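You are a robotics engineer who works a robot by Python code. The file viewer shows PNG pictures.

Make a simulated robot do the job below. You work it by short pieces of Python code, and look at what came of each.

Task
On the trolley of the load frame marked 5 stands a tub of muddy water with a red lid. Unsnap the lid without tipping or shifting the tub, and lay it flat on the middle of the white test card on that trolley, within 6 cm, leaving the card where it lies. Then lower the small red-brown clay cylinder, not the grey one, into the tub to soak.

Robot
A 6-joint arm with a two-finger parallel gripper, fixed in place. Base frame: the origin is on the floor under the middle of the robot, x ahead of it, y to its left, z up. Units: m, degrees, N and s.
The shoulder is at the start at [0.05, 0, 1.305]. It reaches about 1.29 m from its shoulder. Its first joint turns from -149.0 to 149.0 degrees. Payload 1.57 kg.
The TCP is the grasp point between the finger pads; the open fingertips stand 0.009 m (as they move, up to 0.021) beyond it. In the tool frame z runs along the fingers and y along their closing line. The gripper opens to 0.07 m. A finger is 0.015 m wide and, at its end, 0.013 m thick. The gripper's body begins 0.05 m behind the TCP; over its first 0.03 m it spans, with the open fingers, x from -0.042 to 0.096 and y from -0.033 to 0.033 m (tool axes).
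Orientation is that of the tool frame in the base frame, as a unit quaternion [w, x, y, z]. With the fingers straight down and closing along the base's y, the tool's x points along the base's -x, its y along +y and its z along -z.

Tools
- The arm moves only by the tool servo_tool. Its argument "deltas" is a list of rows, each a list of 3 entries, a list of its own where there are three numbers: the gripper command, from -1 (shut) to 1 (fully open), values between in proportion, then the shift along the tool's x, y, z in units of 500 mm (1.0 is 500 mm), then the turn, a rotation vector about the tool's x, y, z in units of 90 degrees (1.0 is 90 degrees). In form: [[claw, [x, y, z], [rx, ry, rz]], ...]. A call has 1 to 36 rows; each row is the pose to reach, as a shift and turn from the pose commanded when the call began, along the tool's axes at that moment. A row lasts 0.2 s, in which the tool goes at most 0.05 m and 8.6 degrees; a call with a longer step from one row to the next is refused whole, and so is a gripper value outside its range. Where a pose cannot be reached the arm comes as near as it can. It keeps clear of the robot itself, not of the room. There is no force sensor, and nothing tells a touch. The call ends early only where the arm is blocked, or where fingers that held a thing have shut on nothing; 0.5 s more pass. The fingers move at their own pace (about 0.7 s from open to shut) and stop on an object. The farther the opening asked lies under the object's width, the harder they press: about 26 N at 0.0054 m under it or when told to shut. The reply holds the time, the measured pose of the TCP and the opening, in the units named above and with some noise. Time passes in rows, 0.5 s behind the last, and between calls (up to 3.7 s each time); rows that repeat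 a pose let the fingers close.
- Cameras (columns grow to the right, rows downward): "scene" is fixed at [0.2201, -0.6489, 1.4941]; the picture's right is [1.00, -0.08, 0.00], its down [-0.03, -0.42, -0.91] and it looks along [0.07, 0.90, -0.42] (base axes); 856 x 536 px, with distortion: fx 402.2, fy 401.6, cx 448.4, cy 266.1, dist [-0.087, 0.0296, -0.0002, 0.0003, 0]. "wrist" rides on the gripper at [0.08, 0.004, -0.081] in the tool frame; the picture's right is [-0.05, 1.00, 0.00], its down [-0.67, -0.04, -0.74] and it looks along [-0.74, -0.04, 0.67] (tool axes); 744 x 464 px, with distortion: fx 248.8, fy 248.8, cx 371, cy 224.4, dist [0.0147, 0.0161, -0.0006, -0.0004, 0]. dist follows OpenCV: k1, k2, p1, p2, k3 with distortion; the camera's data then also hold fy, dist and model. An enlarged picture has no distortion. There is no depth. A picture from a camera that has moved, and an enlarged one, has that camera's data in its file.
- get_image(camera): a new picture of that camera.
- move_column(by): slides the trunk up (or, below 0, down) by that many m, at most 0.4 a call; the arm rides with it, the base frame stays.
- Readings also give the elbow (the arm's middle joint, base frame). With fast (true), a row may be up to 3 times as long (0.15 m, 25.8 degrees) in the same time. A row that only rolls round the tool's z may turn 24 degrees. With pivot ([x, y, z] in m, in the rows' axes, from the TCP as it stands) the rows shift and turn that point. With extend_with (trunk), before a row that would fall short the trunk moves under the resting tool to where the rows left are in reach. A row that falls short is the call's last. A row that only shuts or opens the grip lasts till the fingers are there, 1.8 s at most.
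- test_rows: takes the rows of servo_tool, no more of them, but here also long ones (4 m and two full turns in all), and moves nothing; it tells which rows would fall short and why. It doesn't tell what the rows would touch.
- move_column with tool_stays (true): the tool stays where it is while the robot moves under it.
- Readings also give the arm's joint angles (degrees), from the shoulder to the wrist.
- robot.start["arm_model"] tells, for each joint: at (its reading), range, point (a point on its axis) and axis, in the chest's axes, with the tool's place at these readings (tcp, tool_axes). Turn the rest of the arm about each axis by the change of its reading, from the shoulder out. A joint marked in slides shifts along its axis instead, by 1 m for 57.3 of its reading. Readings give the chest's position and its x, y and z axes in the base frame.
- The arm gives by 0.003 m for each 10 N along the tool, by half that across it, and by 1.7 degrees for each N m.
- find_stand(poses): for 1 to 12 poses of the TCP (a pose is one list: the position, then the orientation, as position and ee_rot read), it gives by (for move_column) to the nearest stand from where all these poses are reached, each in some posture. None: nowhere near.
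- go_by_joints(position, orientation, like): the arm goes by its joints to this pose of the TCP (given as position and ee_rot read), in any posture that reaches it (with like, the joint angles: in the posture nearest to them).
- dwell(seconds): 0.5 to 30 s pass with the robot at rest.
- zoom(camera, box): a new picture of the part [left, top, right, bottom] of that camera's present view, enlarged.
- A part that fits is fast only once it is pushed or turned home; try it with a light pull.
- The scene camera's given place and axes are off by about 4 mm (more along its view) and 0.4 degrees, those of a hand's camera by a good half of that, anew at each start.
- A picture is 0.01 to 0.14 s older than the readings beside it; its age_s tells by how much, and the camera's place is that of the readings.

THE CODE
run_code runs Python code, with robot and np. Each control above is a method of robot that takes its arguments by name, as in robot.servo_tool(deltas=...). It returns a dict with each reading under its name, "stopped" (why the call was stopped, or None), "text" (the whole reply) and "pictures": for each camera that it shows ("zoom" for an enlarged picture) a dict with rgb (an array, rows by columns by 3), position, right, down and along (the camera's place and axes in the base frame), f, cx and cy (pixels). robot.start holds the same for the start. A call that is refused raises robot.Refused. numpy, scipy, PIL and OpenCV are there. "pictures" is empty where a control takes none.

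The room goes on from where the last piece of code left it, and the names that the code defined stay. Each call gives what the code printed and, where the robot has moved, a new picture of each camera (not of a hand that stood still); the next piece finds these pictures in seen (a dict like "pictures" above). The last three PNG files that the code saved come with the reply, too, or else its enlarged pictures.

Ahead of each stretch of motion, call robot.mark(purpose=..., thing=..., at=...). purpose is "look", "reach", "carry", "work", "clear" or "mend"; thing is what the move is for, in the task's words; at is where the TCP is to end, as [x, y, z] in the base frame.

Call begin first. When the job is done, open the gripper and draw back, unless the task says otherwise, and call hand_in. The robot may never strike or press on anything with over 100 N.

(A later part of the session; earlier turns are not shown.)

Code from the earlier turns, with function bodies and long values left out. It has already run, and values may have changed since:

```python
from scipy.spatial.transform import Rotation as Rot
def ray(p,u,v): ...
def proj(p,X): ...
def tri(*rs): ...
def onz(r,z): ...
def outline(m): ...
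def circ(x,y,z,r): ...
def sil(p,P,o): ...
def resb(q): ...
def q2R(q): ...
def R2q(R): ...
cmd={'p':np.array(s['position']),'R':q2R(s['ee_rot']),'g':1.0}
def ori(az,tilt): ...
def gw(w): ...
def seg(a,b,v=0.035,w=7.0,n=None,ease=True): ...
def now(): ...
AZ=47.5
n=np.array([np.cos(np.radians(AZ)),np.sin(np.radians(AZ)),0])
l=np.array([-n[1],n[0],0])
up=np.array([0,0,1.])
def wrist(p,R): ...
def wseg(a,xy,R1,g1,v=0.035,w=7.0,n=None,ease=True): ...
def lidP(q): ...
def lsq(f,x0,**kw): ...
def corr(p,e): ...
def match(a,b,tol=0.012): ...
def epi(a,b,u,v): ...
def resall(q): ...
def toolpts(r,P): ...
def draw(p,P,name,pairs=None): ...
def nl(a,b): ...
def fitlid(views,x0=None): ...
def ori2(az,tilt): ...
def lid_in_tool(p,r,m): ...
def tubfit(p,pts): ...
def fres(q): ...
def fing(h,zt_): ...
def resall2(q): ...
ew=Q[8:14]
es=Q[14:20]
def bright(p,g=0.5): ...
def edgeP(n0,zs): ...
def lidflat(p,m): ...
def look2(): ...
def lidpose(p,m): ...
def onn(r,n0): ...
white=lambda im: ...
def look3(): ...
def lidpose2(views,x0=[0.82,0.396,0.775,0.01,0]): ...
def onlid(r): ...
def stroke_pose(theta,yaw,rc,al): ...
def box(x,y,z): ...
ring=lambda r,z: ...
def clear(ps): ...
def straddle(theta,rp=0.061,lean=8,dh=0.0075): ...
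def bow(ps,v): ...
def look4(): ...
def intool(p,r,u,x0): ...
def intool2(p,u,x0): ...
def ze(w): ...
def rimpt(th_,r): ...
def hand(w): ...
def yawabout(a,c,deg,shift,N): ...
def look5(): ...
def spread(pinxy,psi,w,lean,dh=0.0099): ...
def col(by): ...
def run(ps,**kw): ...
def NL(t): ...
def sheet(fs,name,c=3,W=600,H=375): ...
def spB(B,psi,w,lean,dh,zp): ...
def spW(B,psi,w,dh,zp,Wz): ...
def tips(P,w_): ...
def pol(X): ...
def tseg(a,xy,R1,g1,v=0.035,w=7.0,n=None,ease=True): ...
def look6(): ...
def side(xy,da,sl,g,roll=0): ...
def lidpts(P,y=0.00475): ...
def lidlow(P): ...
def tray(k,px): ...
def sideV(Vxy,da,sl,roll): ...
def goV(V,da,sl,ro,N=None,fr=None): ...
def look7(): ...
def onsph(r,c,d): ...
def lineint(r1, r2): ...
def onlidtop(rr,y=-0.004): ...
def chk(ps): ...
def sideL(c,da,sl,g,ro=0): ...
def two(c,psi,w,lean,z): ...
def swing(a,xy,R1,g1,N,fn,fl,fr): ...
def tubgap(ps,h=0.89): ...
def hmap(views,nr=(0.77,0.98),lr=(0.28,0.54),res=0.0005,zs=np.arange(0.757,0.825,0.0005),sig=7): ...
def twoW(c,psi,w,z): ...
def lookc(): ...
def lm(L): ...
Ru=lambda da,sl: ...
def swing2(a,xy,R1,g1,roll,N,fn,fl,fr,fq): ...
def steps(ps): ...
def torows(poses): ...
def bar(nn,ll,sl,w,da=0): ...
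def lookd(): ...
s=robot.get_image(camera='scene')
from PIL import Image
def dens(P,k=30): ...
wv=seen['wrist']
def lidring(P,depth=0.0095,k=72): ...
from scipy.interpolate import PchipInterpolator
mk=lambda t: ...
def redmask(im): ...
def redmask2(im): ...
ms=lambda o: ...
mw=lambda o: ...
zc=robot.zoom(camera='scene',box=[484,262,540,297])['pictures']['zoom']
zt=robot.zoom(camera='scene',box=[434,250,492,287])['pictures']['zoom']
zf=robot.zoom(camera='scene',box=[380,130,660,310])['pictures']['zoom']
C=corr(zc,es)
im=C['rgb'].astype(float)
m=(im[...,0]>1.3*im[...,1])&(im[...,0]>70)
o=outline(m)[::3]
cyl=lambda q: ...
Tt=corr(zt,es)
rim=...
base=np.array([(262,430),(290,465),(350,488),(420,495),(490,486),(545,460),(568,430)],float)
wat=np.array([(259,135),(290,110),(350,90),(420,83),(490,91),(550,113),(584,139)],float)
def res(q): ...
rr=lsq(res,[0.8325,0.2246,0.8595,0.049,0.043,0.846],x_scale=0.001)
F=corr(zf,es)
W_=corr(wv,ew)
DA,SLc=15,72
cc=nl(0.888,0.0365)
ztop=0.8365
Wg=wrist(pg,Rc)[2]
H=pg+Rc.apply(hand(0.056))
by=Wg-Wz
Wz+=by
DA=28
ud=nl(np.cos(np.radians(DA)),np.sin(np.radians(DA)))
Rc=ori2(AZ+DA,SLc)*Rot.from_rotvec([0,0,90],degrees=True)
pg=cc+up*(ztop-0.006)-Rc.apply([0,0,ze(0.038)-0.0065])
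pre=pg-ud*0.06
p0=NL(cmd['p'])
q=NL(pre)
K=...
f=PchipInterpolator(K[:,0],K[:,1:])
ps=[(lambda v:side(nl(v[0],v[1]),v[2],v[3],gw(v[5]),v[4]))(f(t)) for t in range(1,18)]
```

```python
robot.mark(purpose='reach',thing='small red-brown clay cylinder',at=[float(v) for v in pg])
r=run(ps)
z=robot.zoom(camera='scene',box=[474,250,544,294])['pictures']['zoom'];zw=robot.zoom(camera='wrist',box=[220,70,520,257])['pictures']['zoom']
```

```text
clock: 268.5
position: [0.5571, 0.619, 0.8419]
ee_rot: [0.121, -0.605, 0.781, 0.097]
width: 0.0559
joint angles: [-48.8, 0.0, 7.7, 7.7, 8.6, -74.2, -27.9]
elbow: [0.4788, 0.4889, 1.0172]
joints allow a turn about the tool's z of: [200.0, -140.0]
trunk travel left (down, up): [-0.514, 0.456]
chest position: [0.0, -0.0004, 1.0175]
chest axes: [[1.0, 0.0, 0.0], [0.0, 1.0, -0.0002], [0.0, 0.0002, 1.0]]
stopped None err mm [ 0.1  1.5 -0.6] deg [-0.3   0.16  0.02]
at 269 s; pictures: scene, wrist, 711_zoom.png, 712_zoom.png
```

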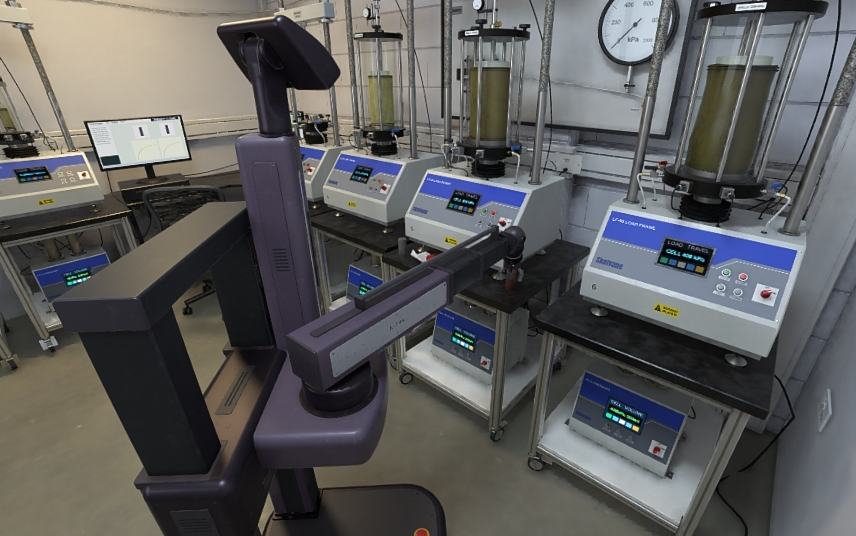

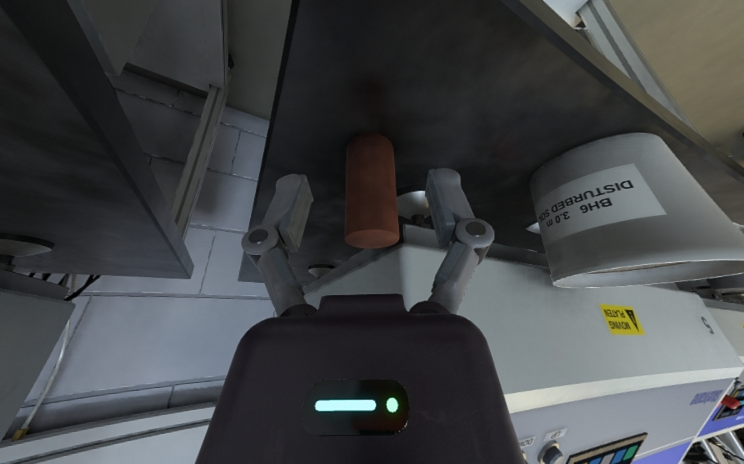

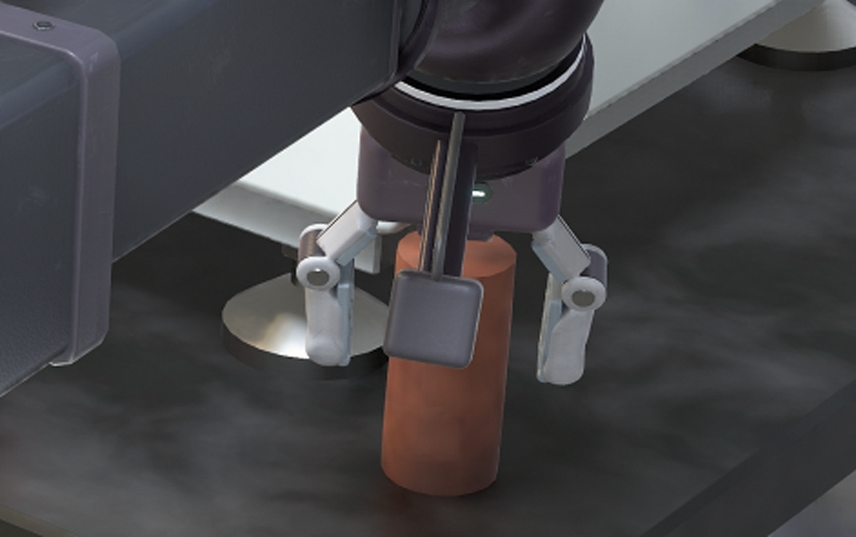

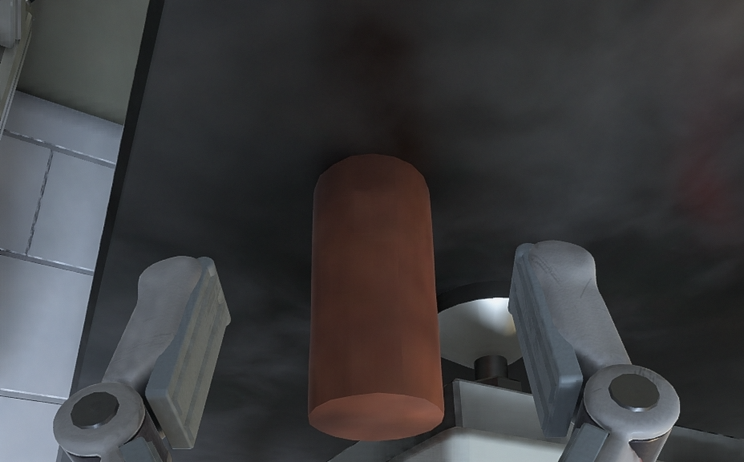

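```python
V=corr(zw,ew);im=V['rgb'].astype(float);m=(im[...,0]>1.3*im[...,1])&(im[...,0]>58);m[:,470:]=0;m[:150]=0
ow=outline(m)[::3]
cyl2=lambda q:np.r_[circ(*nl(q[0],q[1])[:2],0.7603,q[2]),circ(*nl(q[0],q[1])[:2],0.7603+q[3],q[2])]
rr=lsq(lambda q:sil(V,cyl2(q),ow)-0.5,[0.887,0.037,0.019,0.076],x_scale=0.001,loss='cauchy',f_scale=1.5);print('cyl wrist',rr.x.round(4),np.median(abs(rr.fun)));CW=rr.x
W2=corr(seen['wrist'],ew);prew=seen['wrist']
print('plate corner',[(NL(x[0]),np.round(x[1],4)) for x in [tri(ray(V,453,379),ray(W_,305,41))]])
print('body corner',[(NL(x[0]),np.round(x[1],4)) for x in [tri(ray(V,450,428),ray(W_,261,24))]], NL(onz(ray(V,450,428),0.8355)))
print('face bottom',[NL(onz(ray(W2,*p),0.8355)) for p in [(420,247),(500,257),(545,265)]])
```

```text
cyl wrist [0.8881 0.0387 0.0169 0.076 ] 2.6952150441677345
plate corner [(array([0.8982, 0.0696, 0.8148]), array([0.0003, 0.0003]))]
body corner [(array([0.883 , 0.0576, 0.8384]), array([0.0007, 0.0007]))] [0.889  0.0608 0.8355]
face bottom [array([0.8906, 0.0779, 0.8355]), array([0.8869, 0.1585, 0.8355]), array([0.8899, 0.2234, 0.8355])]
at 269 s; pictures: none, as the robot has not moved
```

```python
zk=robot.zoom(camera='wrist',box=[295,205,465,311])['pictures']['zoom']
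Image.fromarray(zk['rgb']).save('k.png')
Image.fromarray(wv['rgb'][0:120,180:372]).resize((960,600),Image.BICUBIC).save('k2.png')
pts=np.array([(314,200),(322,175),(345,159),(372,153),(400,159),(420,173),(430,195),(436,290),(444,405),(440,422),(415,436),(370,441),(330,436),(310,424),(308,405),(311,300)],float)
top=np.array([(315,408),(340,397),(375,393),(410,395),(436,403)],float)
rr=lsq(lambda q:np.r_[sil(V,cyl2(q),pts),sil(V,cyl2(q)[180:],top)],[0.887,0.037,0.019,0.076],x_scale=0.001);print('cyl wrist',rr.x.round(4),np.abs(rr.fun).max());CW=rr.x
```

```text
cyl wrist [0.888  0.037  0.0184 0.0762] 1.7735981274619805
at 269 s; pictures: k.png, k2.png
```

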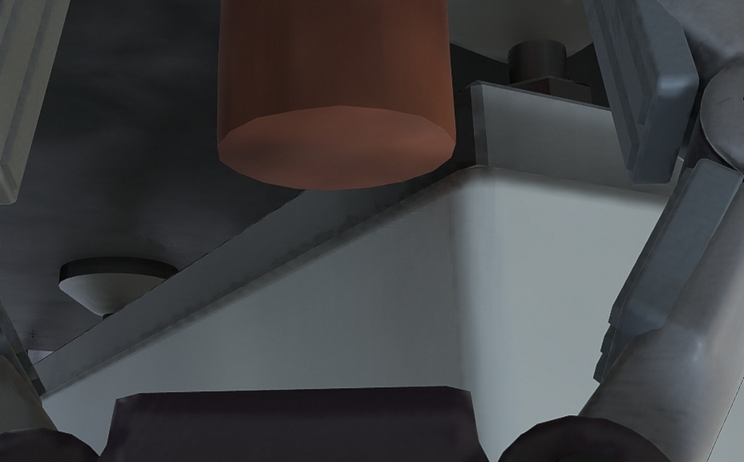

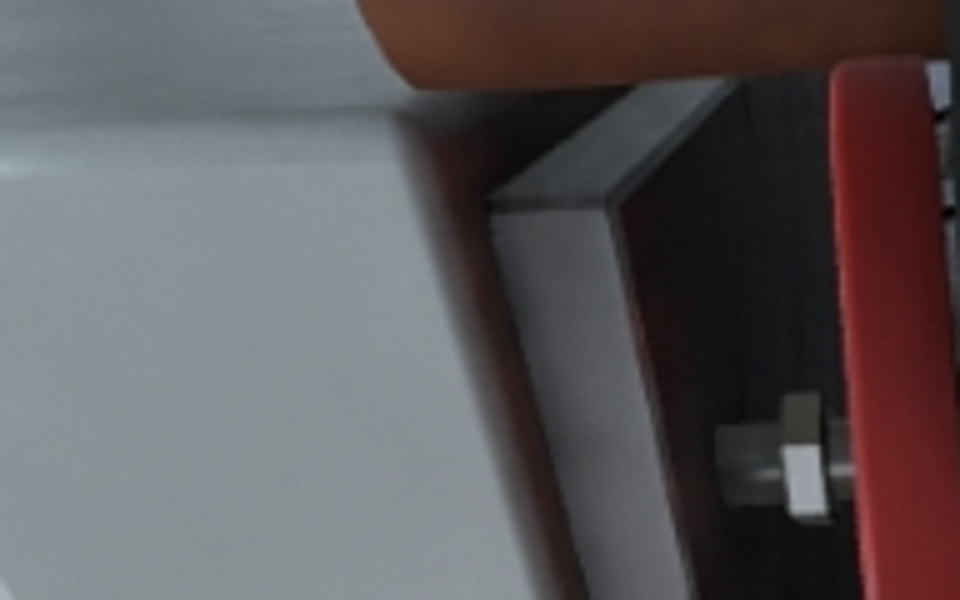

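```python
Kk=corr(zk,ew)
for nm,a,b in [('plate',(478,83),(302.0,40.6)),('body',(470,185),(258.6,26.6))]:
    X,e=tri(ray(Kk,*a),ray(W_,*b));print(nm,NL(X),np.round(e[0],4))
print('side bottom',[NL(onz(ray(Kk,*p),0.834)) for p in [(430,190),(250,285),(50,395)]],'front',[NL(onz(ray(Kk,*p),0.834)) for p in [(520,172),(660,195)]])
def dense(b,k=9):
    return np.array(np.meshgrid(*[np.linspace(min(x),max(x),k) for x in b])).reshape(3,-1).T
def hand2(w):
    z_=ze(w);o=[dense([(.064,.097),(-.014,.021),(-.103,-.062)]),dense([(-.02,.024),(-.029,.029),(-.08,-.05)]),dense([(-.043,-.02),(-.02,.02),(-.085,-.052)]),ring(.036,-.08),ring(.036,-.11),ring(.036,-.14)]
    for s_ in (-1,1):
        o+=[dense([(-.008,.008),(s_*w/2,s_*(w/2+.02)),(z_-.045,z_-.031)],5),dense([(-.0075,.0075),(s_*w/2,s_*(w/2+.013)),(z_-.031,z_)],7)]
    return np.concatenate(o)
def fgap(P):
    H=P[0]+P[1].apply(hand2((P[2]+1)*0.035))
    d=np.c_[0.884+np.maximum(H[:,2]-0.935,0)*0.5-H@n,0.059-H@l,0.833-H[:,2]]
    return np.where(d.max(1)>0,np.linalg.norm(np.maximum(d,0),axis=1),d.max(1)).min()
def tgap(P,c=(0.8325,0.2246)):
    H=P[0]+P[1].apply(hand2((P[2]+1)*0.035));r_=np.hypot(H@n-c[0],H@l-c[1]);ri=0.047-np.maximum(0.8595-H[:,2],0)*0.05
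    return np.hypot(np.where(r_<0.048,np.maximum(ri-r_,0),np.maximum(r_-0.049,0)),np.maximum(H[:,2]-0.8595,0)).min()
cc=nl(0.888,0.037)
def grasp(c,da,sl,w,dz=0):
    R=ori2(AZ+da,sl)*Rot.from_rotvec([0,0,90],degrees=True);return c+up*(ztop-0.006+dz)-R.apply([0,0,ze(0.038)-0.0065]),R,gw(w)
for sl in (72,66,60,55):
    tg=max((tgap(grasp(nl(0.8325+d,0.2246),0,sl,0.044,0.002)),d) for d in (0,0.005,0.01,0.015,0.019))
    print(sl,'Wz',wrist(*grasp(cc,0,sl,0.05)[:2])[2].round(4),[(da,round(float(min(fgap(grasp(cc,da,sl,w)) for w in (0.038,0.05)))*1000)) for da in (28,40,55,70,85)],'tub',np.round(tg,4))
```

```text
plate [0.8953 0.069  0.8163] 0.0002
body [0.884  0.0588 0.8408] 0.0008
side bottom [array([0.9049, 0.0633, 0.834 ]), array([0.98  , 0.0583, 0.834 ]), array([1.1566, 0.0495, 0.834 ])] front [array([0.891 , 0.0729, 0.834 ]), array([0.892 , 0.1042, 0.834 ])]
72 Wz 1.0195 [(28, -5), (40, -7), (55, -4), (70, -1), (85, 1)] tub [0.0039 0.01  ]
66 Wz 1.0121 [(28, -2), (40, -1), (55, 3), (70, 6), (85, 9)] tub [0.0037 0.01  ]
60 Wz 1.0026 [(28, 0), (40, 4), (55, 8), (70, 13), (85, 15)] tub [0.0031 0.015 ]
55 Wz 0.9933 [(28, 0), (40, 4), (55, 8), (70, 13), (85, 14)] tub [0.0028 0.015 ]
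at 269 s; pictures: none, as the robot has not moved
```

```python
DA,SLc=80,63
G=grasp(cc,DA,SLc,0.054);Wg=wrist(*G[:2])[2];print(NL(G[0]),Wg,fgap(G))
robot.mark(purpose='reach',thing='small red-brown clay cylinder',at=[float(v) for v in G[0]])
by=Wg-Wz;r=col(by);Wz+=by
e=lambda t:0.35*t+0.65*(3*t*t-2*t**3)
ps=[]
for i in range(1,13):
    t=i/12;a=e(min(t/0.85,1));da=28+(DA-28)*a;sl=72+(SLc-72)*a;d=0.06*(1-e(t)**1.4)
    P=grasp(cc-nl(np.cos(np.radians(da)),np.sin(np.radians(da)))*d,da,sl,0.056)
    ps.append(side(P[0],da,sl,gw(0.056),90))
print(steps(ps),[round(float(fgap(P)),3) for P in ps]);assert min(fgap(P) for P in ps)>0.008;chk(ps)
r=run(ps)
z=robot.zoom(camera='scene',box=[478,250,548,294])['pictures']['zoom'];zw=robot.zoom(camera='wrist',box=[220,50,520,237])['pictures']['zoom']
```

```text
[0.887  0.0313 0.8418] 1.0075937601638474 0.012218722990910133
clock: 269.3
position: [0.5569, 0.617, 0.8302]
ee_rot: [0.122, -0.604, 0.781, 0.098]
width: 0.0559
joint angles: [-48.8, 0.0, 7.7, 7.7, 8.6, -74.1, -27.9]
elbow: [0.4769, 0.4873, 1.0066]
trunk travel left (down, up): [-0.502, 0.468]
chest position: [-0.0002, -0.0003, 1.007]
chest axes: [[1.0, 0.0, 0.0001], [0.0, 1.0, 0.0], [-0.0001, 0.0, 1.0]]
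stopped None err mm [-0.1 -0.5 -0.4]
(np.float64(0.0085), np.float64(6.8)) [0.047, 0.047, 0.047, 0.046, 0.044, 0.041, 0.037, 0.031, 0.026, 0.021, 0.016, 0.012]
12 every row is in reach
clock: 272.4
position: [0.5741, 0.6757, 0.8414]
ee_rot: [-0.102, 0.873, -0.429, -0.208]
width: 0.0559
joint angles: [-46.6, 0.0, 10.3, 10.3, 26.5, -86.0, -82.0]
elbow: [0.5589, 0.536, 1.0079]
joints allow a turn about the tool's z of: [250.0, -90.0]
trunk travel left (down, up): [-0.502, 0.468]
chest position: [-0.0002, -0.0002, 1.0073]
chest axes: [[1.0, 0.0, 0.0001], [0.0, 1.0, -0.0001], [-0.0001, 0.0001, 1.0]]
stopped None err mm [-2.   0.6 -0.4] deg [-0.09  0.21 -0.14]
at 272 s; pictures: scene, wrist, 718_zoom.png, 719_zoom.png
```

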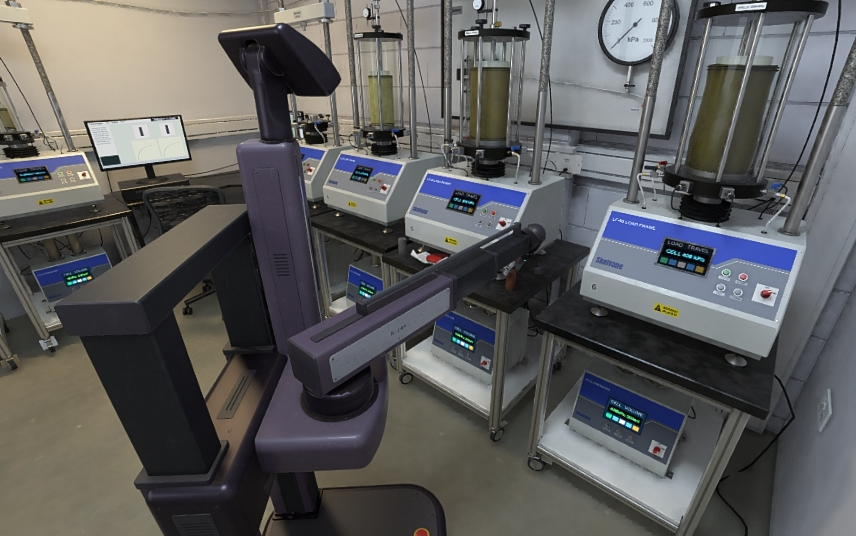

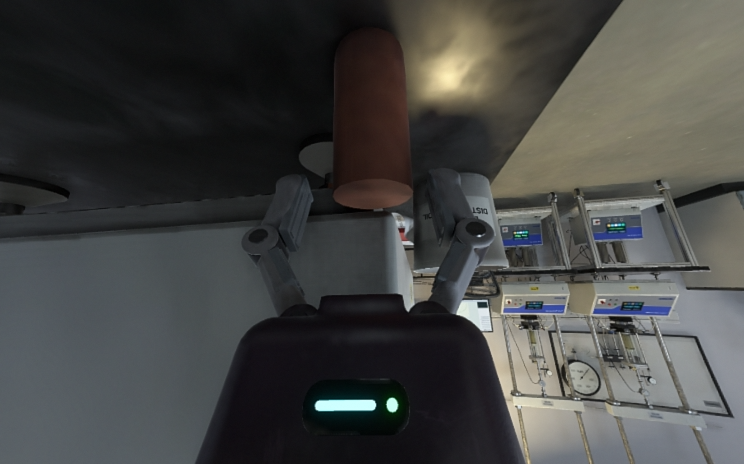

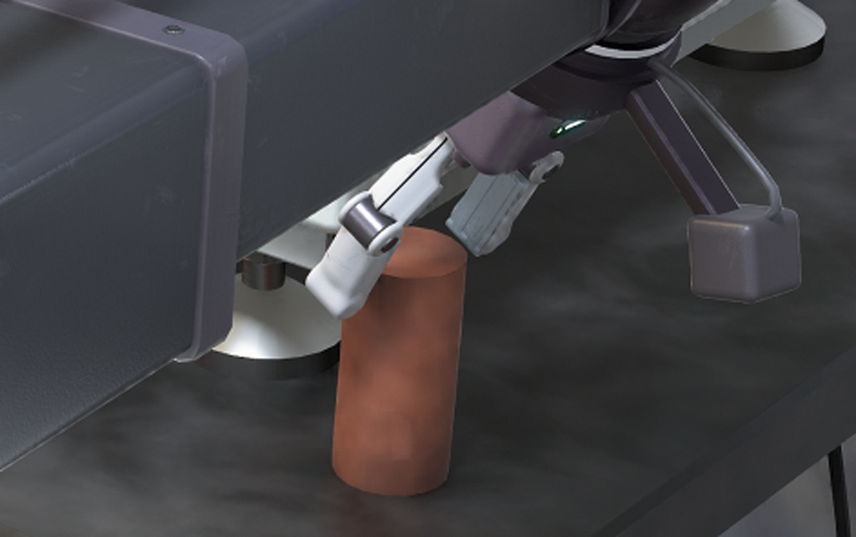

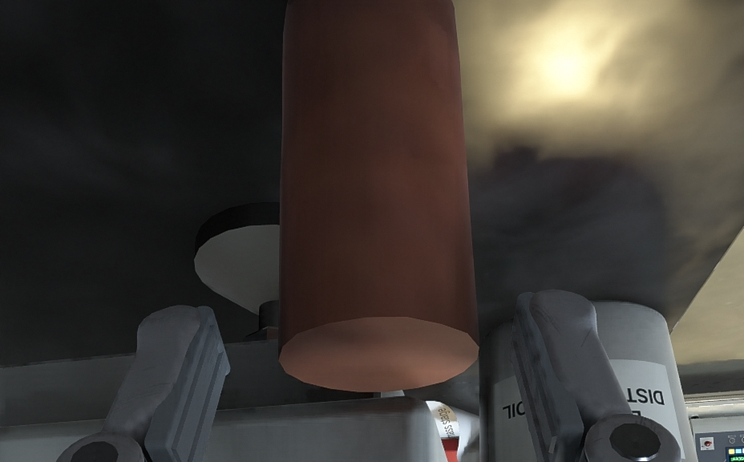

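```python
V=corr(zw,ew)
pts=np.array([(283,40),(281,200),(279,355),(286,373),(315,386),(375,392),(435,385),(465,372),(479,350),(469,180),(457,30)],float)
top=np.array([(297,335),(335,322),(375,317),(425,320),(462,331)],float)
rr=lsq(lambda q:np.r_[sil(V,cyl2([q[0],q[1],q[2],0.0762]),pts),sil(V,cyl2([q[0],q[1],q[2],0.0762])[180:],top)],[0.887,0.037,0.019],x_scale=0.001);print(rr.x.round(4),np.abs(rr.fun).max())
pm,Rm=np.array(r['position']),q2R(r['ee_rot'])
ct=Rm.inv().apply(nl(*rr.x[:2])+up*0.8365-pm);print('top centre in tool',ct.round(4))
dy=float(np.clip(ct[1],-0.003,0.003))
p1=cmd['p']+cmd['R'].apply([0,dy,0])
ps=[(p1,cmd['R'],gw(0.047)),(p1,cmd['R'],gw(0.041)),(p1,cmd['R'],gw(0.033))];chk(ps)
robot.mark(purpose='reach',thing='small red-brown clay cylinder',at=[float(v) for v in p1])
r=run(ps)
z=robot.zoom(camera='scene',box=[478,250,548,294])['pictures']['zoom'];zw=robot.zoom(camera='wrist',box=[190,10,550,234])['pictures']['zoom']
```

```text
[0.8868 0.0391 0.0185] 1.6191387511406639
top centre in tool [-0.0031  0.0002  0.007 ]
3 every row is in reach
clock: 274.0
position: [0.5739, 0.6755, 0.8415]
ee_rot: [-0.102, 0.873, -0.429, -0.208]
width: 0.0367
joint angles: [-46.6, 0.0, 10.3, 10.3, 26.5, -86.0, -81.9]
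elbow: [0.5589, 0.536, 1.0079]
joints allow a turn about the tool's z of: [250.0, -90.0]
trunk travel left (down, up): [-0.502, 0.468]
chest position: [-0.0002, -0.0003, 1.0074]
chest axes: [[1.0, 0.0, 0.0002], [0.0, 1.0, 0.0], [-0.0002, 0.0, 1.0]]
stopped None err mm [-2.1  0.5 -0.3] deg [-0.09  0.21 -0.14]
at 274 s; pictures: scene, wrist, 723_zoom.png, 724_zoom.png
```

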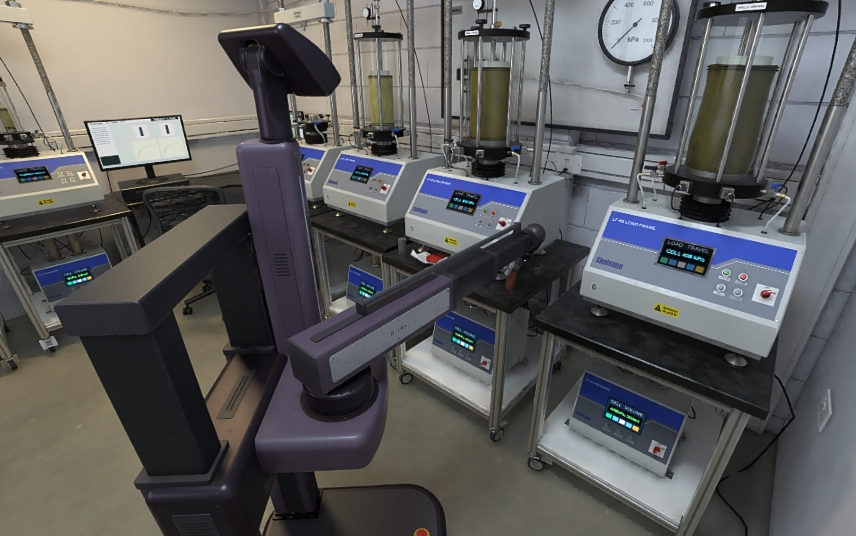

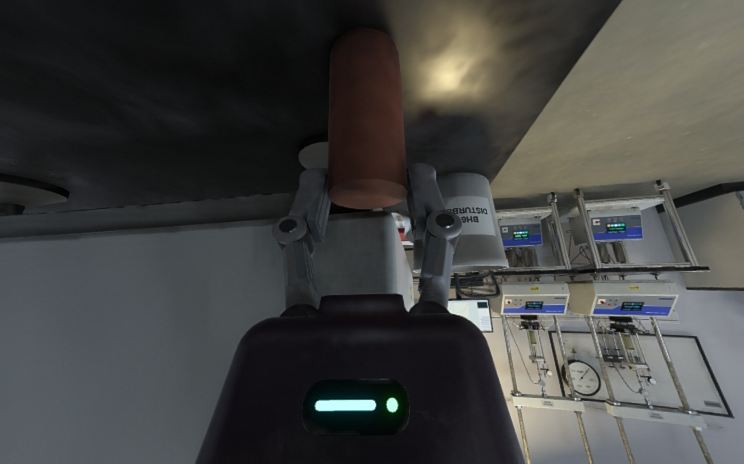

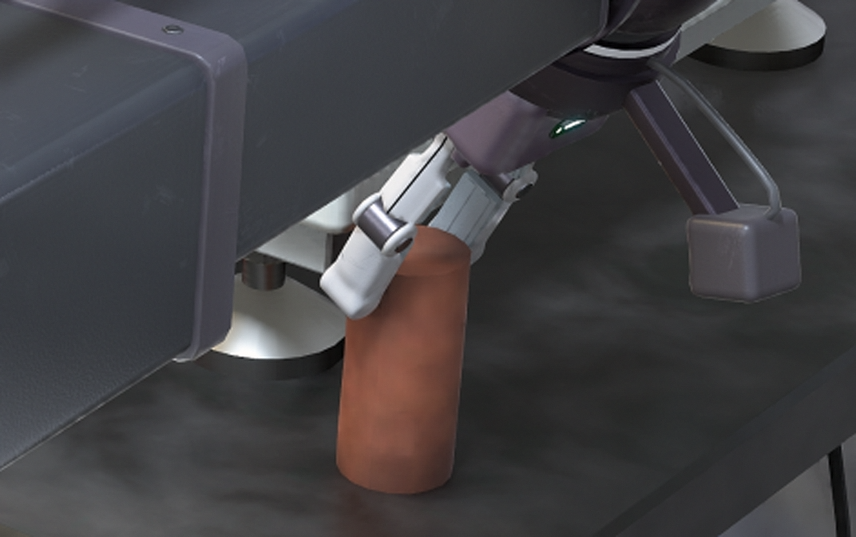

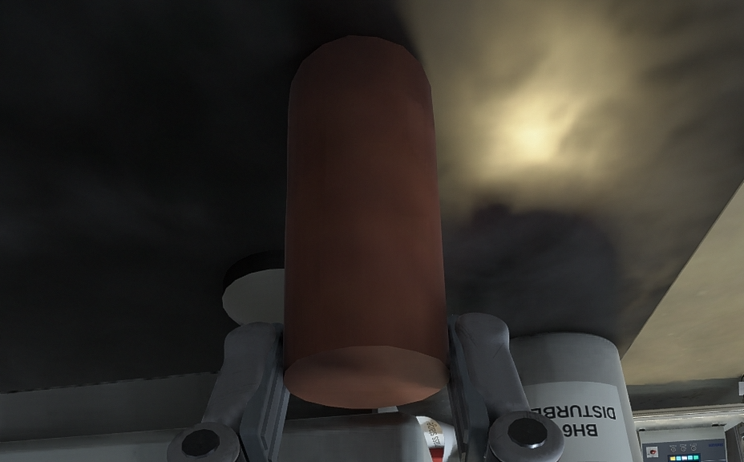

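```python
gc=gw(0.033);ud=nl(np.cos(np.radians(DA)),np.sin(np.radians(DA)))
tc=nl(0.8325,0.2246)
Gt=grasp(tc+ud*0.011,DA,SLc,0.033,0.002)
robot.mark(purpose='carry',thing='small red-brown clay cylinder',at=[float(v) for v in Gt[0]])
p0=NL(cmd['p'])
ps=[side(nl(p0[0]-0.001,p0[1]-0.003),DA,61.8,gc,90),side(nl(p0[0]-0.008,p0[1]-0.008),DA,60.3,gc,90),side(nl(p0[0]-0.022,p0[1]-0.009),DA,59.4,gc,90),side(nl(p0[0]-0.034,p0[1]-0.007),DA,59,gc,90)]
chk(ps);r=run(ps);assert r['width']>0.0355
by=0.118;r=col(by);Wz+=by
z=robot.zoom(camera='scene',box=[440,225,560,300])['pictures']['zoom'];zw=robot.zoom(camera='wrist',box=[190,0,550,224])['pictures']['zoom']
```

```text
4 every row is in reach
clock: 275.3
position: [0.5577, 0.6462, 0.8479]
ee_rot: [-0.116, 0.865, -0.427, -0.237]
width: 0.0367
joint angles: [-45.3, 0.0, 9.3, 9.3, 30.5, -86.1, -83.3]
elbow: [0.5446, 0.5011, 1.0079]
joints allow a turn about the tool's z of: [250.0, -80.0]
trunk travel left (down, up): [-0.502, 0.468]
chest position: [0.0007, 0.0003, 1.0078]
chest axes: [[1.0, 0.0, 0.0], [0.0, 1.0, -0.0002], [0.0, 0.0002, 1.0]]
stopped None err mm [-0.5  1.  -0.2] deg [-0.07  0.4   0.07]
clock: 276.9
position: [0.5576, 0.6465, 0.9661]
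ee_rot: [-0.117, 0.864, -0.426, -0.24]
width: 0.0367
joint angles: [-45.2, 0.0, 9.3, 9.3, 30.6, -86.2, -83.4]
elbow: [0.5472, 0.5018, 1.1277]
trunk travel left (down, up): [-0.62, 0.35]
chest position: [-0.0003, -0.0004, 1.126]
chest axes: [[1.0, 0.0, 0.0002], [0.0, 1.0, 0.0], [-0.0002, 0.0, 1.0]]
stopped None err mm [-0.6  1.3  0. ]
at 277 s; pictures: scene, wrist, 729_zoom.png, 730_zoom.png
```

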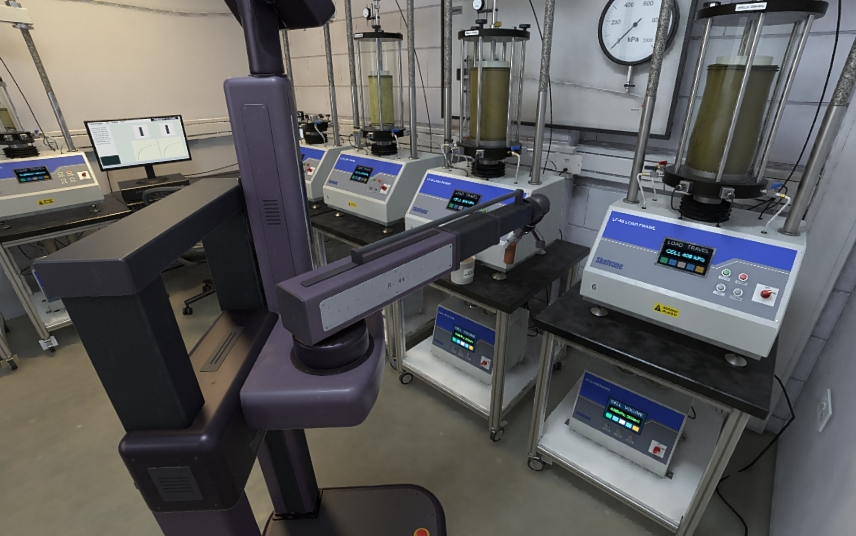

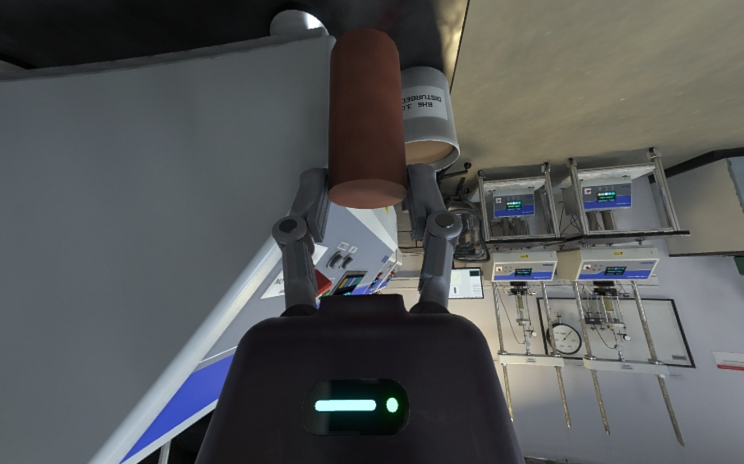

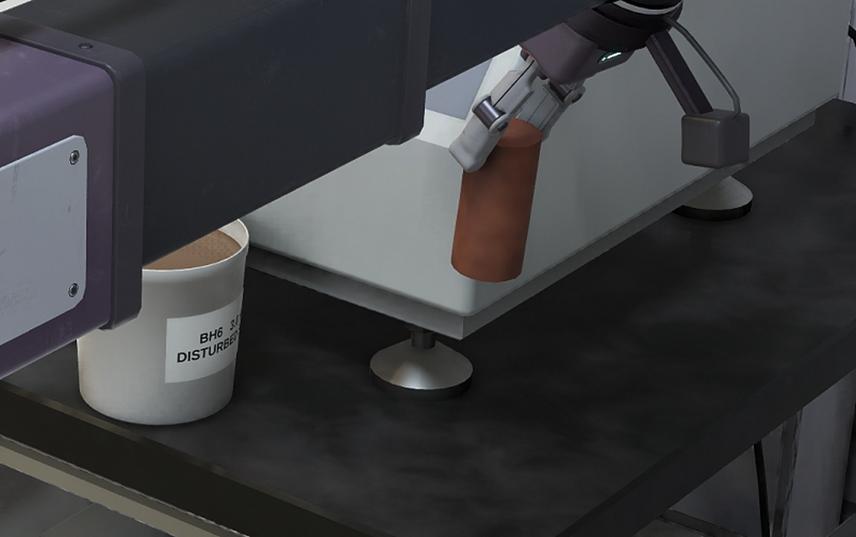

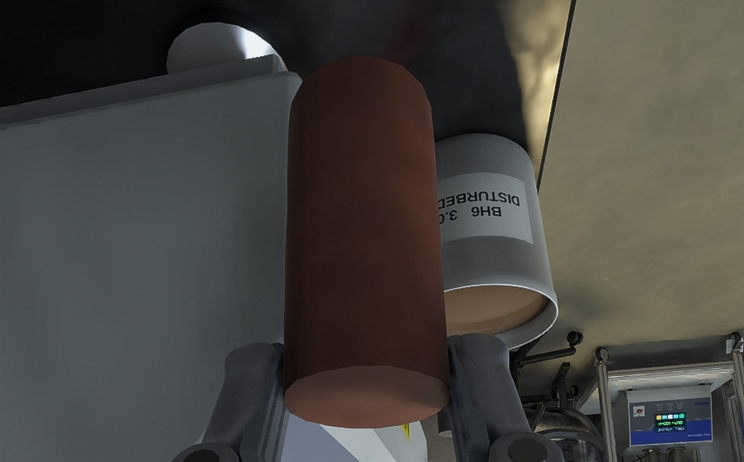

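```python
robot.mark(purpose='carry',thing='small red-brown clay cylinder',at=[float(v) for v in Gt[0]])
ps=swing(now(),Gt[0],Gt[1],gc,9,(0,0.4),(0,1),(0.2,1))
print(steps(ps),[round(float(fgap(P)),3) for P in ps]);chk(ps);r=run(ps)
z=robot.zoom(camera='scene',box=[415,222,520,288])['pictures']['zoom'];zw=robot.zoom(camera='wrist',box=[190,0,550,224])['pictures']['zoom']
print(NL(np.array(r['position'])),NL(Gt[0]))
```

```text
(np.float64(0.0302), np.float64(0.7)) [0.016, 0.018, 0.024, 0.025, 0.025, 0.024, 0.024, 0.023, 0.023]
9 every row is in reach
clock: 279.2
position: [0.3936, 0.7695, 0.9585]
ee_rot: [-0.104, 0.872, -0.43, -0.21]
width: 0.0367
joint angles: [-60.6, 0.0, 9.3, 9.3, 25.4, -79.7, -69.3]
elbow: [0.3938, 0.6158, 1.1259]
joints allow a turn about the tool's z of: [240.0, -100.0]
trunk travel left (down, up): [-0.62, 0.35]
chest position: [0.0004, 0.0008, 1.1254]
chest axes: [[1.0, 0.0, 0.0], [0.0, 1.0, -0.0002], [0.0, 0.0002, 1.0]]
stopped None err mm [-0.  -0.2 -1.3] deg [ 0.04 -0.1  -0.01]
[0.8332 0.2297 0.9585] [0.8334 0.2298 0.8438]
at 279 s; pictures: scene, wrist, 734_zoom.png, 735_zoom.png
```

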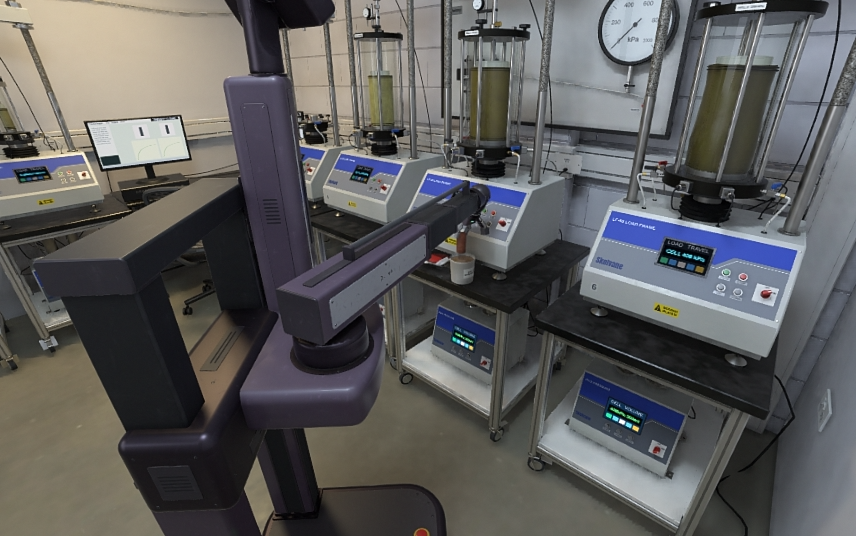

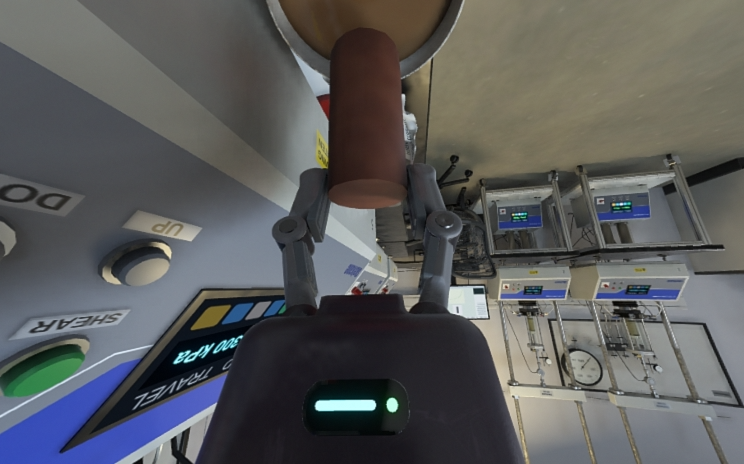

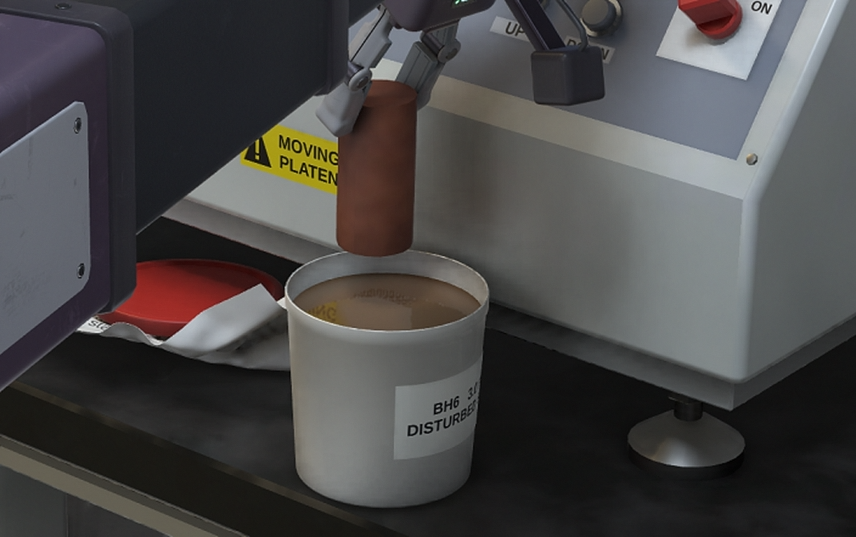

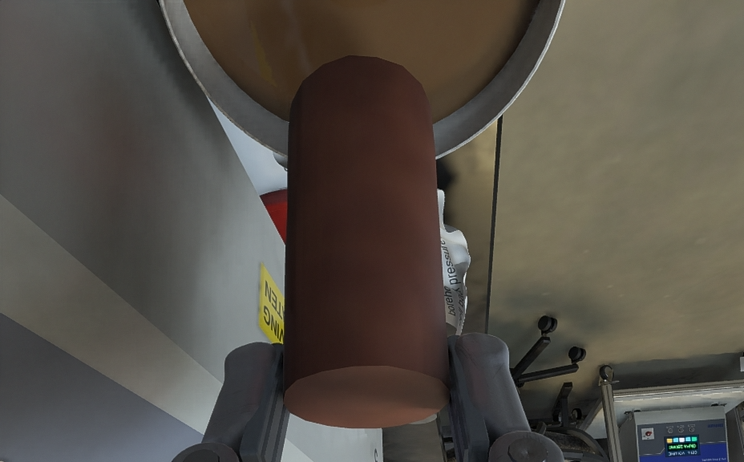

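```python
robot.mark(purpose='carry',thing='small red-brown clay cylinder',at=[float(v) for v in Gt[0]])
print('frame gap at the bottom',fgap((Gt[0],Gt[1],gw(0.044))))
by=-0.08;r=col(by);Wz+=by
z=robot.zoom(camera='scene',box=[430,244,498,287])['pictures']['zoom'];zw=robot.zoom(camera='wrist',box=[170,0,570,250])['pictures']['zoom']
```

```text
frame gap at the bottom 0.009011021995835033
clock: 280.7
position: [0.3928, 0.768, 0.878]
ee_rot: [-0.103, 0.872, -0.43, -0.21]
width: 0.0367
joint angles: [-60.7, 0.0, 9.3, 9.3, 25.2, -79.8, -69.2]
elbow: [0.3959, 0.6161, 1.0441]
trunk travel left (down, up): [-0.54, 0.43]
chest position: [-0.0011, 0.0005, 1.044]
chest axes: [[1.0, 0.0, 0.0001], [0.0, 1.0, -0.0002], [-0.0001, 0.0002, 1.0]]
stopped None err mm [-0.8 -1.7 -1.8]
at 281 s; pictures: scene, wrist, 738_zoom.png, 739_zoom.png
```

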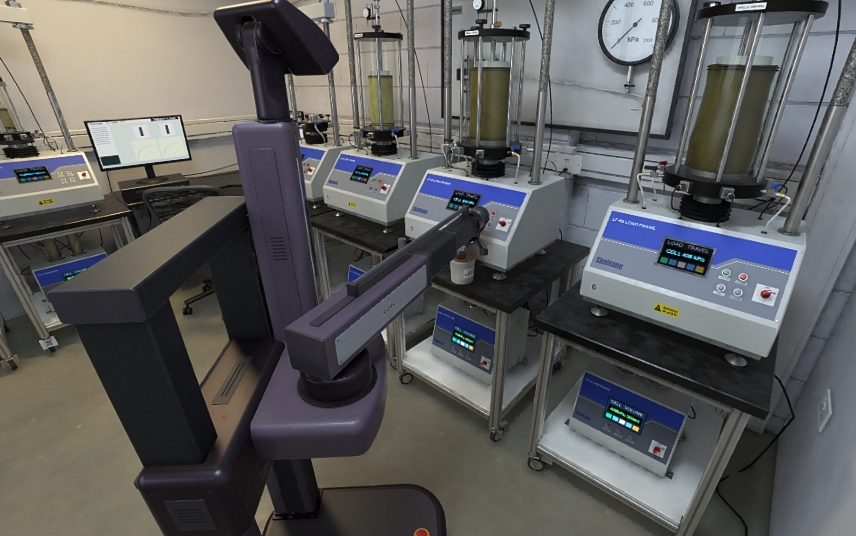

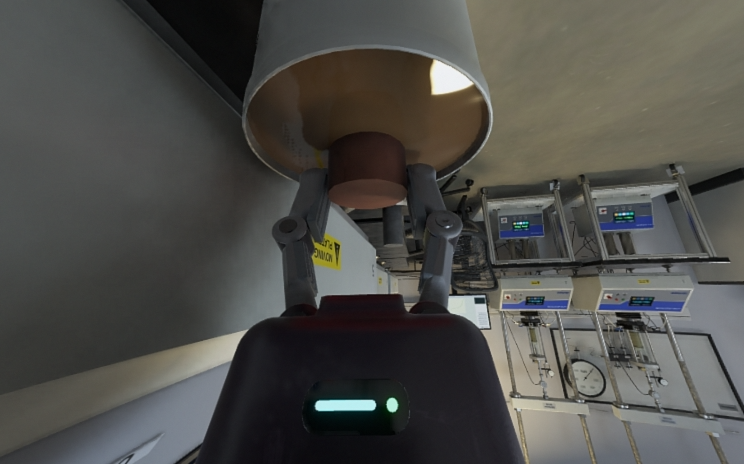

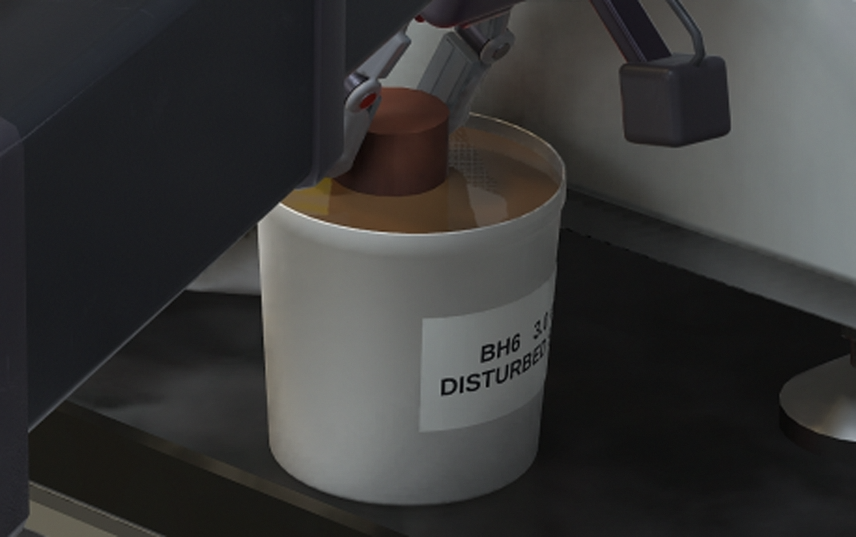

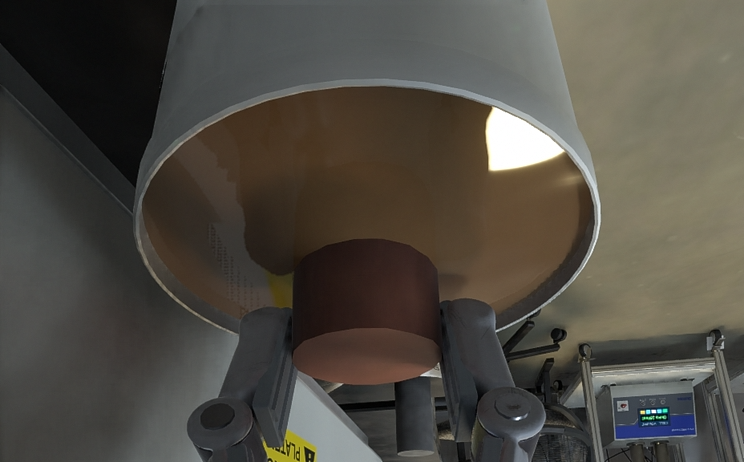

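```python
z1=robot.zoom(camera='wrist',box=[385,105,509,182])['pictures']['zoom']
z2=robot.zoom(camera='wrist',box=[230,105,354,182])['pictures']['zoom']
z3=robot.zoom(camera='scene',box=[452,250,482,269])['pictures']['zoom']
def gam(im,g=0.6): return (255*(im/255.)**g).astype(np.uint8)
Image.fromarray(gam(z1['rgb'])).save('g1.png');Image.fromarray(gam(z2['rgb'])).save('g2.png');Image.fromarray(gam(z3['rgb'])).save('g3.png')
```

```text
at 281 s; pictures: g1.png, g2.png, g3.png
```

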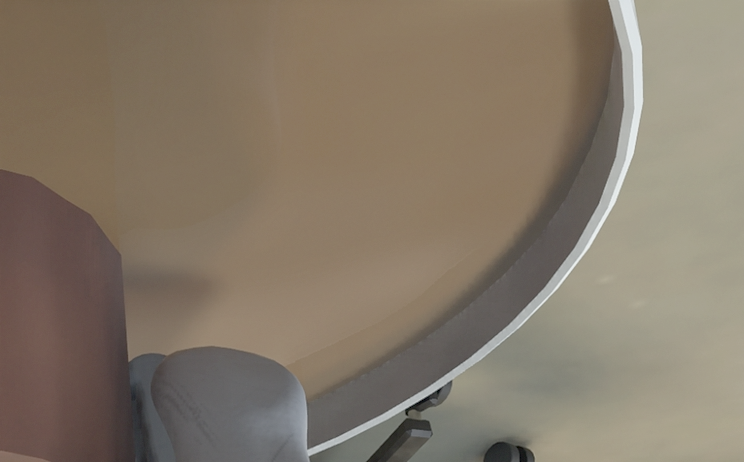

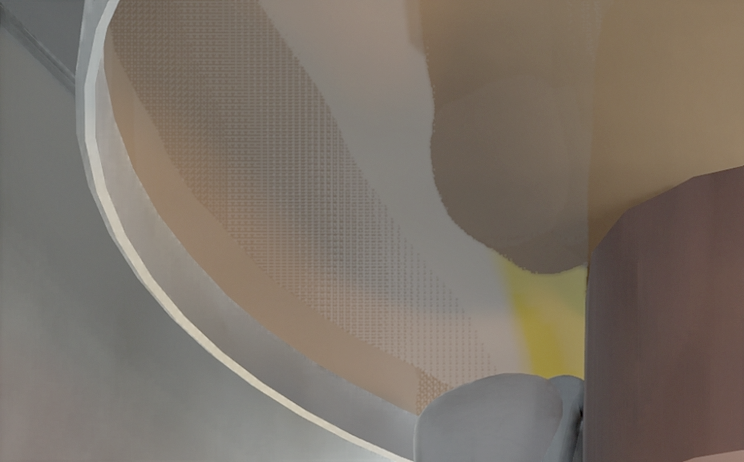

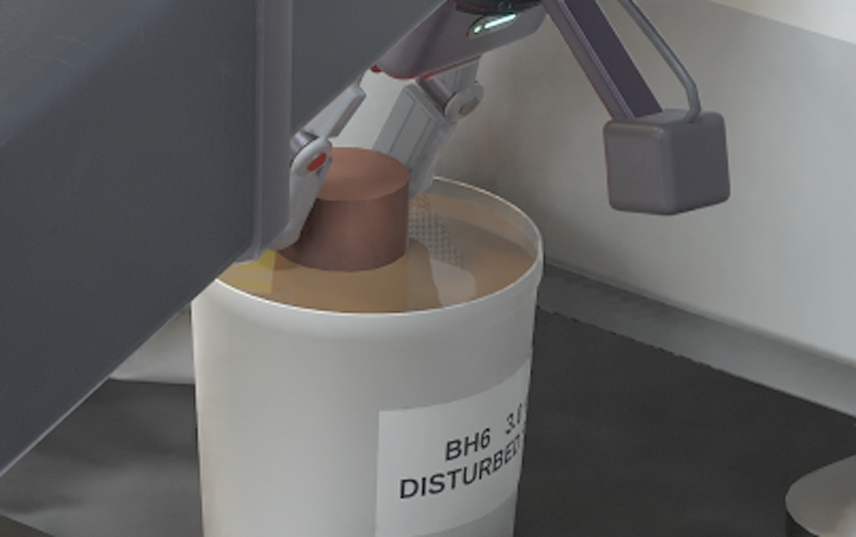

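```python
V0,V1,V2=corr(zw,ew),corr(z1,ew),corr(z2,ew)
rim0=np.array([(372,87),(300,93),(230,114),(165,164),(450,93),(520,119),(575,164)],float)
rim1=np.array([(608,0),(622,50),(624,105),(613,165),(580,243),(520,315),(445,376),(320,443)],float)
rim2=np.array([(112,15),(104,60),(97,140),(112,210),(155,280),(220,348),(300,402),(405,456)],float)
wat1=np.array([(612,60),(600,125),(572,187),(520,257),(450,320),(380,363),(315,397)],float)
wat2=np.array([(110,105),(128,157),(165,222),(225,293),(290,350),(360,390),(412,413)],float)
cw0=np.array([(310,254),(335,243),(370,238),(405,243),(427,256)],float)
def res(q):
    c=nl(q[0],q[1]);R_=circ(c[0],c[1],q[2],0.047);W__=circ(c[0],c[1],q[3],0.0467)
    return np.r_[sil(V0,R_,rim0)*2,sil(V1,R_,rim1),sil(V2,R_,rim2),sil(V1,W__,wat1),sil(V2,W__,wat2)]
rr=lsq(res,[0.8325,0.2246,0.8595,0.854],x_scale=0.001);print(rr.x.round(4),np.abs(rr.fun).max(),'freeboard',rr.x[2]-rr.x[3])
pm,Rm=np.array(r['position']),q2R(r['ee_rot']);TT=rr.x
d=nl(TT[0],TT[1])-pm;print('tub centre from TCP: along',d@ud,'lateral',d@Rm.apply([0,1,0]))
topc=np.array([(300,342),(330,331),(365,328),(405,331),(432,341),(441,355),(420,375),(370,384),(320,379),(294,362)],float)
def res2(q):
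    c=nl(q[0],q[1]);return np.r_[sil(V0,circ(c[0],c[1],q[2],0.0185),topc),sil(V0,circ(c[0],c[1],q[3],0.0185),cw0)]
r2=lsq(res2,[0.834,0.236,0.873,0.854],x_scale=0.001);print(r2.x.round(4),np.abs(r2.fun).max(),'above water',r2.x[2]-r2.x[3])
d=nl(r2.x[0],r2.x[1])-pm;print('cyl centre from TCP: along',d@ud,'lateral',d@Rm.apply([0,1,0]))
print('further rise',(r2.x[2]-r2.x[3])*(0.0185/0.0468)**2)
```

```text
[0.8321 0.2239 0.8597 0.8555] 5.507711149327564 freeboard 0.004285835766807633
tub centre from TCP: along -0.005205521787666795 lateral -0.002271176947714565
[0.8362 0.2379 0.8738 0.852 ] 1.6951186146364996 above water 0.021795534059368182
cyl centre from TCP: along 0.009274905064286314 lateral -0.0038609324644796224
further rise 0.0034058009769791253
at 281 s; pictures: none, as the robot has not moved
```

```python
robot.mark(purpose='carry',thing='small red-brown clay cylinder',at=[float(v) for v in Gt[0]])
by=-0.017;r=col(by);Wz+=by
def lookw():
    z1=robot.zoom(camera='wrist',box=[400,150,560,250])['pictures']['zoom']
    z2=robot.zoom(camera='wrist',box=[195,150,355,250])['pictures']['zoom']
    z3=robot.zoom(camera='scene',box=[452,250,482,269])['pictures']['zoom']
    Image.fromarray(gam(z1['rgb'])).save('g1.png');Image.fromarray(gam(z2['rgb'])).save('g2.png');Image.fromarray(gam(z3['rgb'])).save('g3.png')
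    return z1,z2,z3
z1,z2,z3=lookw()
```

```text
clock: 281.4
position: [0.3926, 0.769, 0.8629]
ee_rot: [-0.103, 0.872, -0.43, -0.21]
width: 0.0367
joint angles: [-60.7, 0.0, 9.3, 9.3, 25.2, -79.8, -69.2]
elbow: [0.3939, 0.6163, 1.0284]
trunk travel left (down, up): [-0.523, 0.447]
chest position: [0.0008, 0.0007, 1.028]
chest axes: [[1.0, 0.0, 0.0001], [0.0, 1.0, -0.0001], [-0.0001, 0.0001, 1.0]]
stopped None err mm [-1.  -0.7  0.1]
at 281 s; pictures: scene, wrist, g1.png, g2.png, g3.png
```

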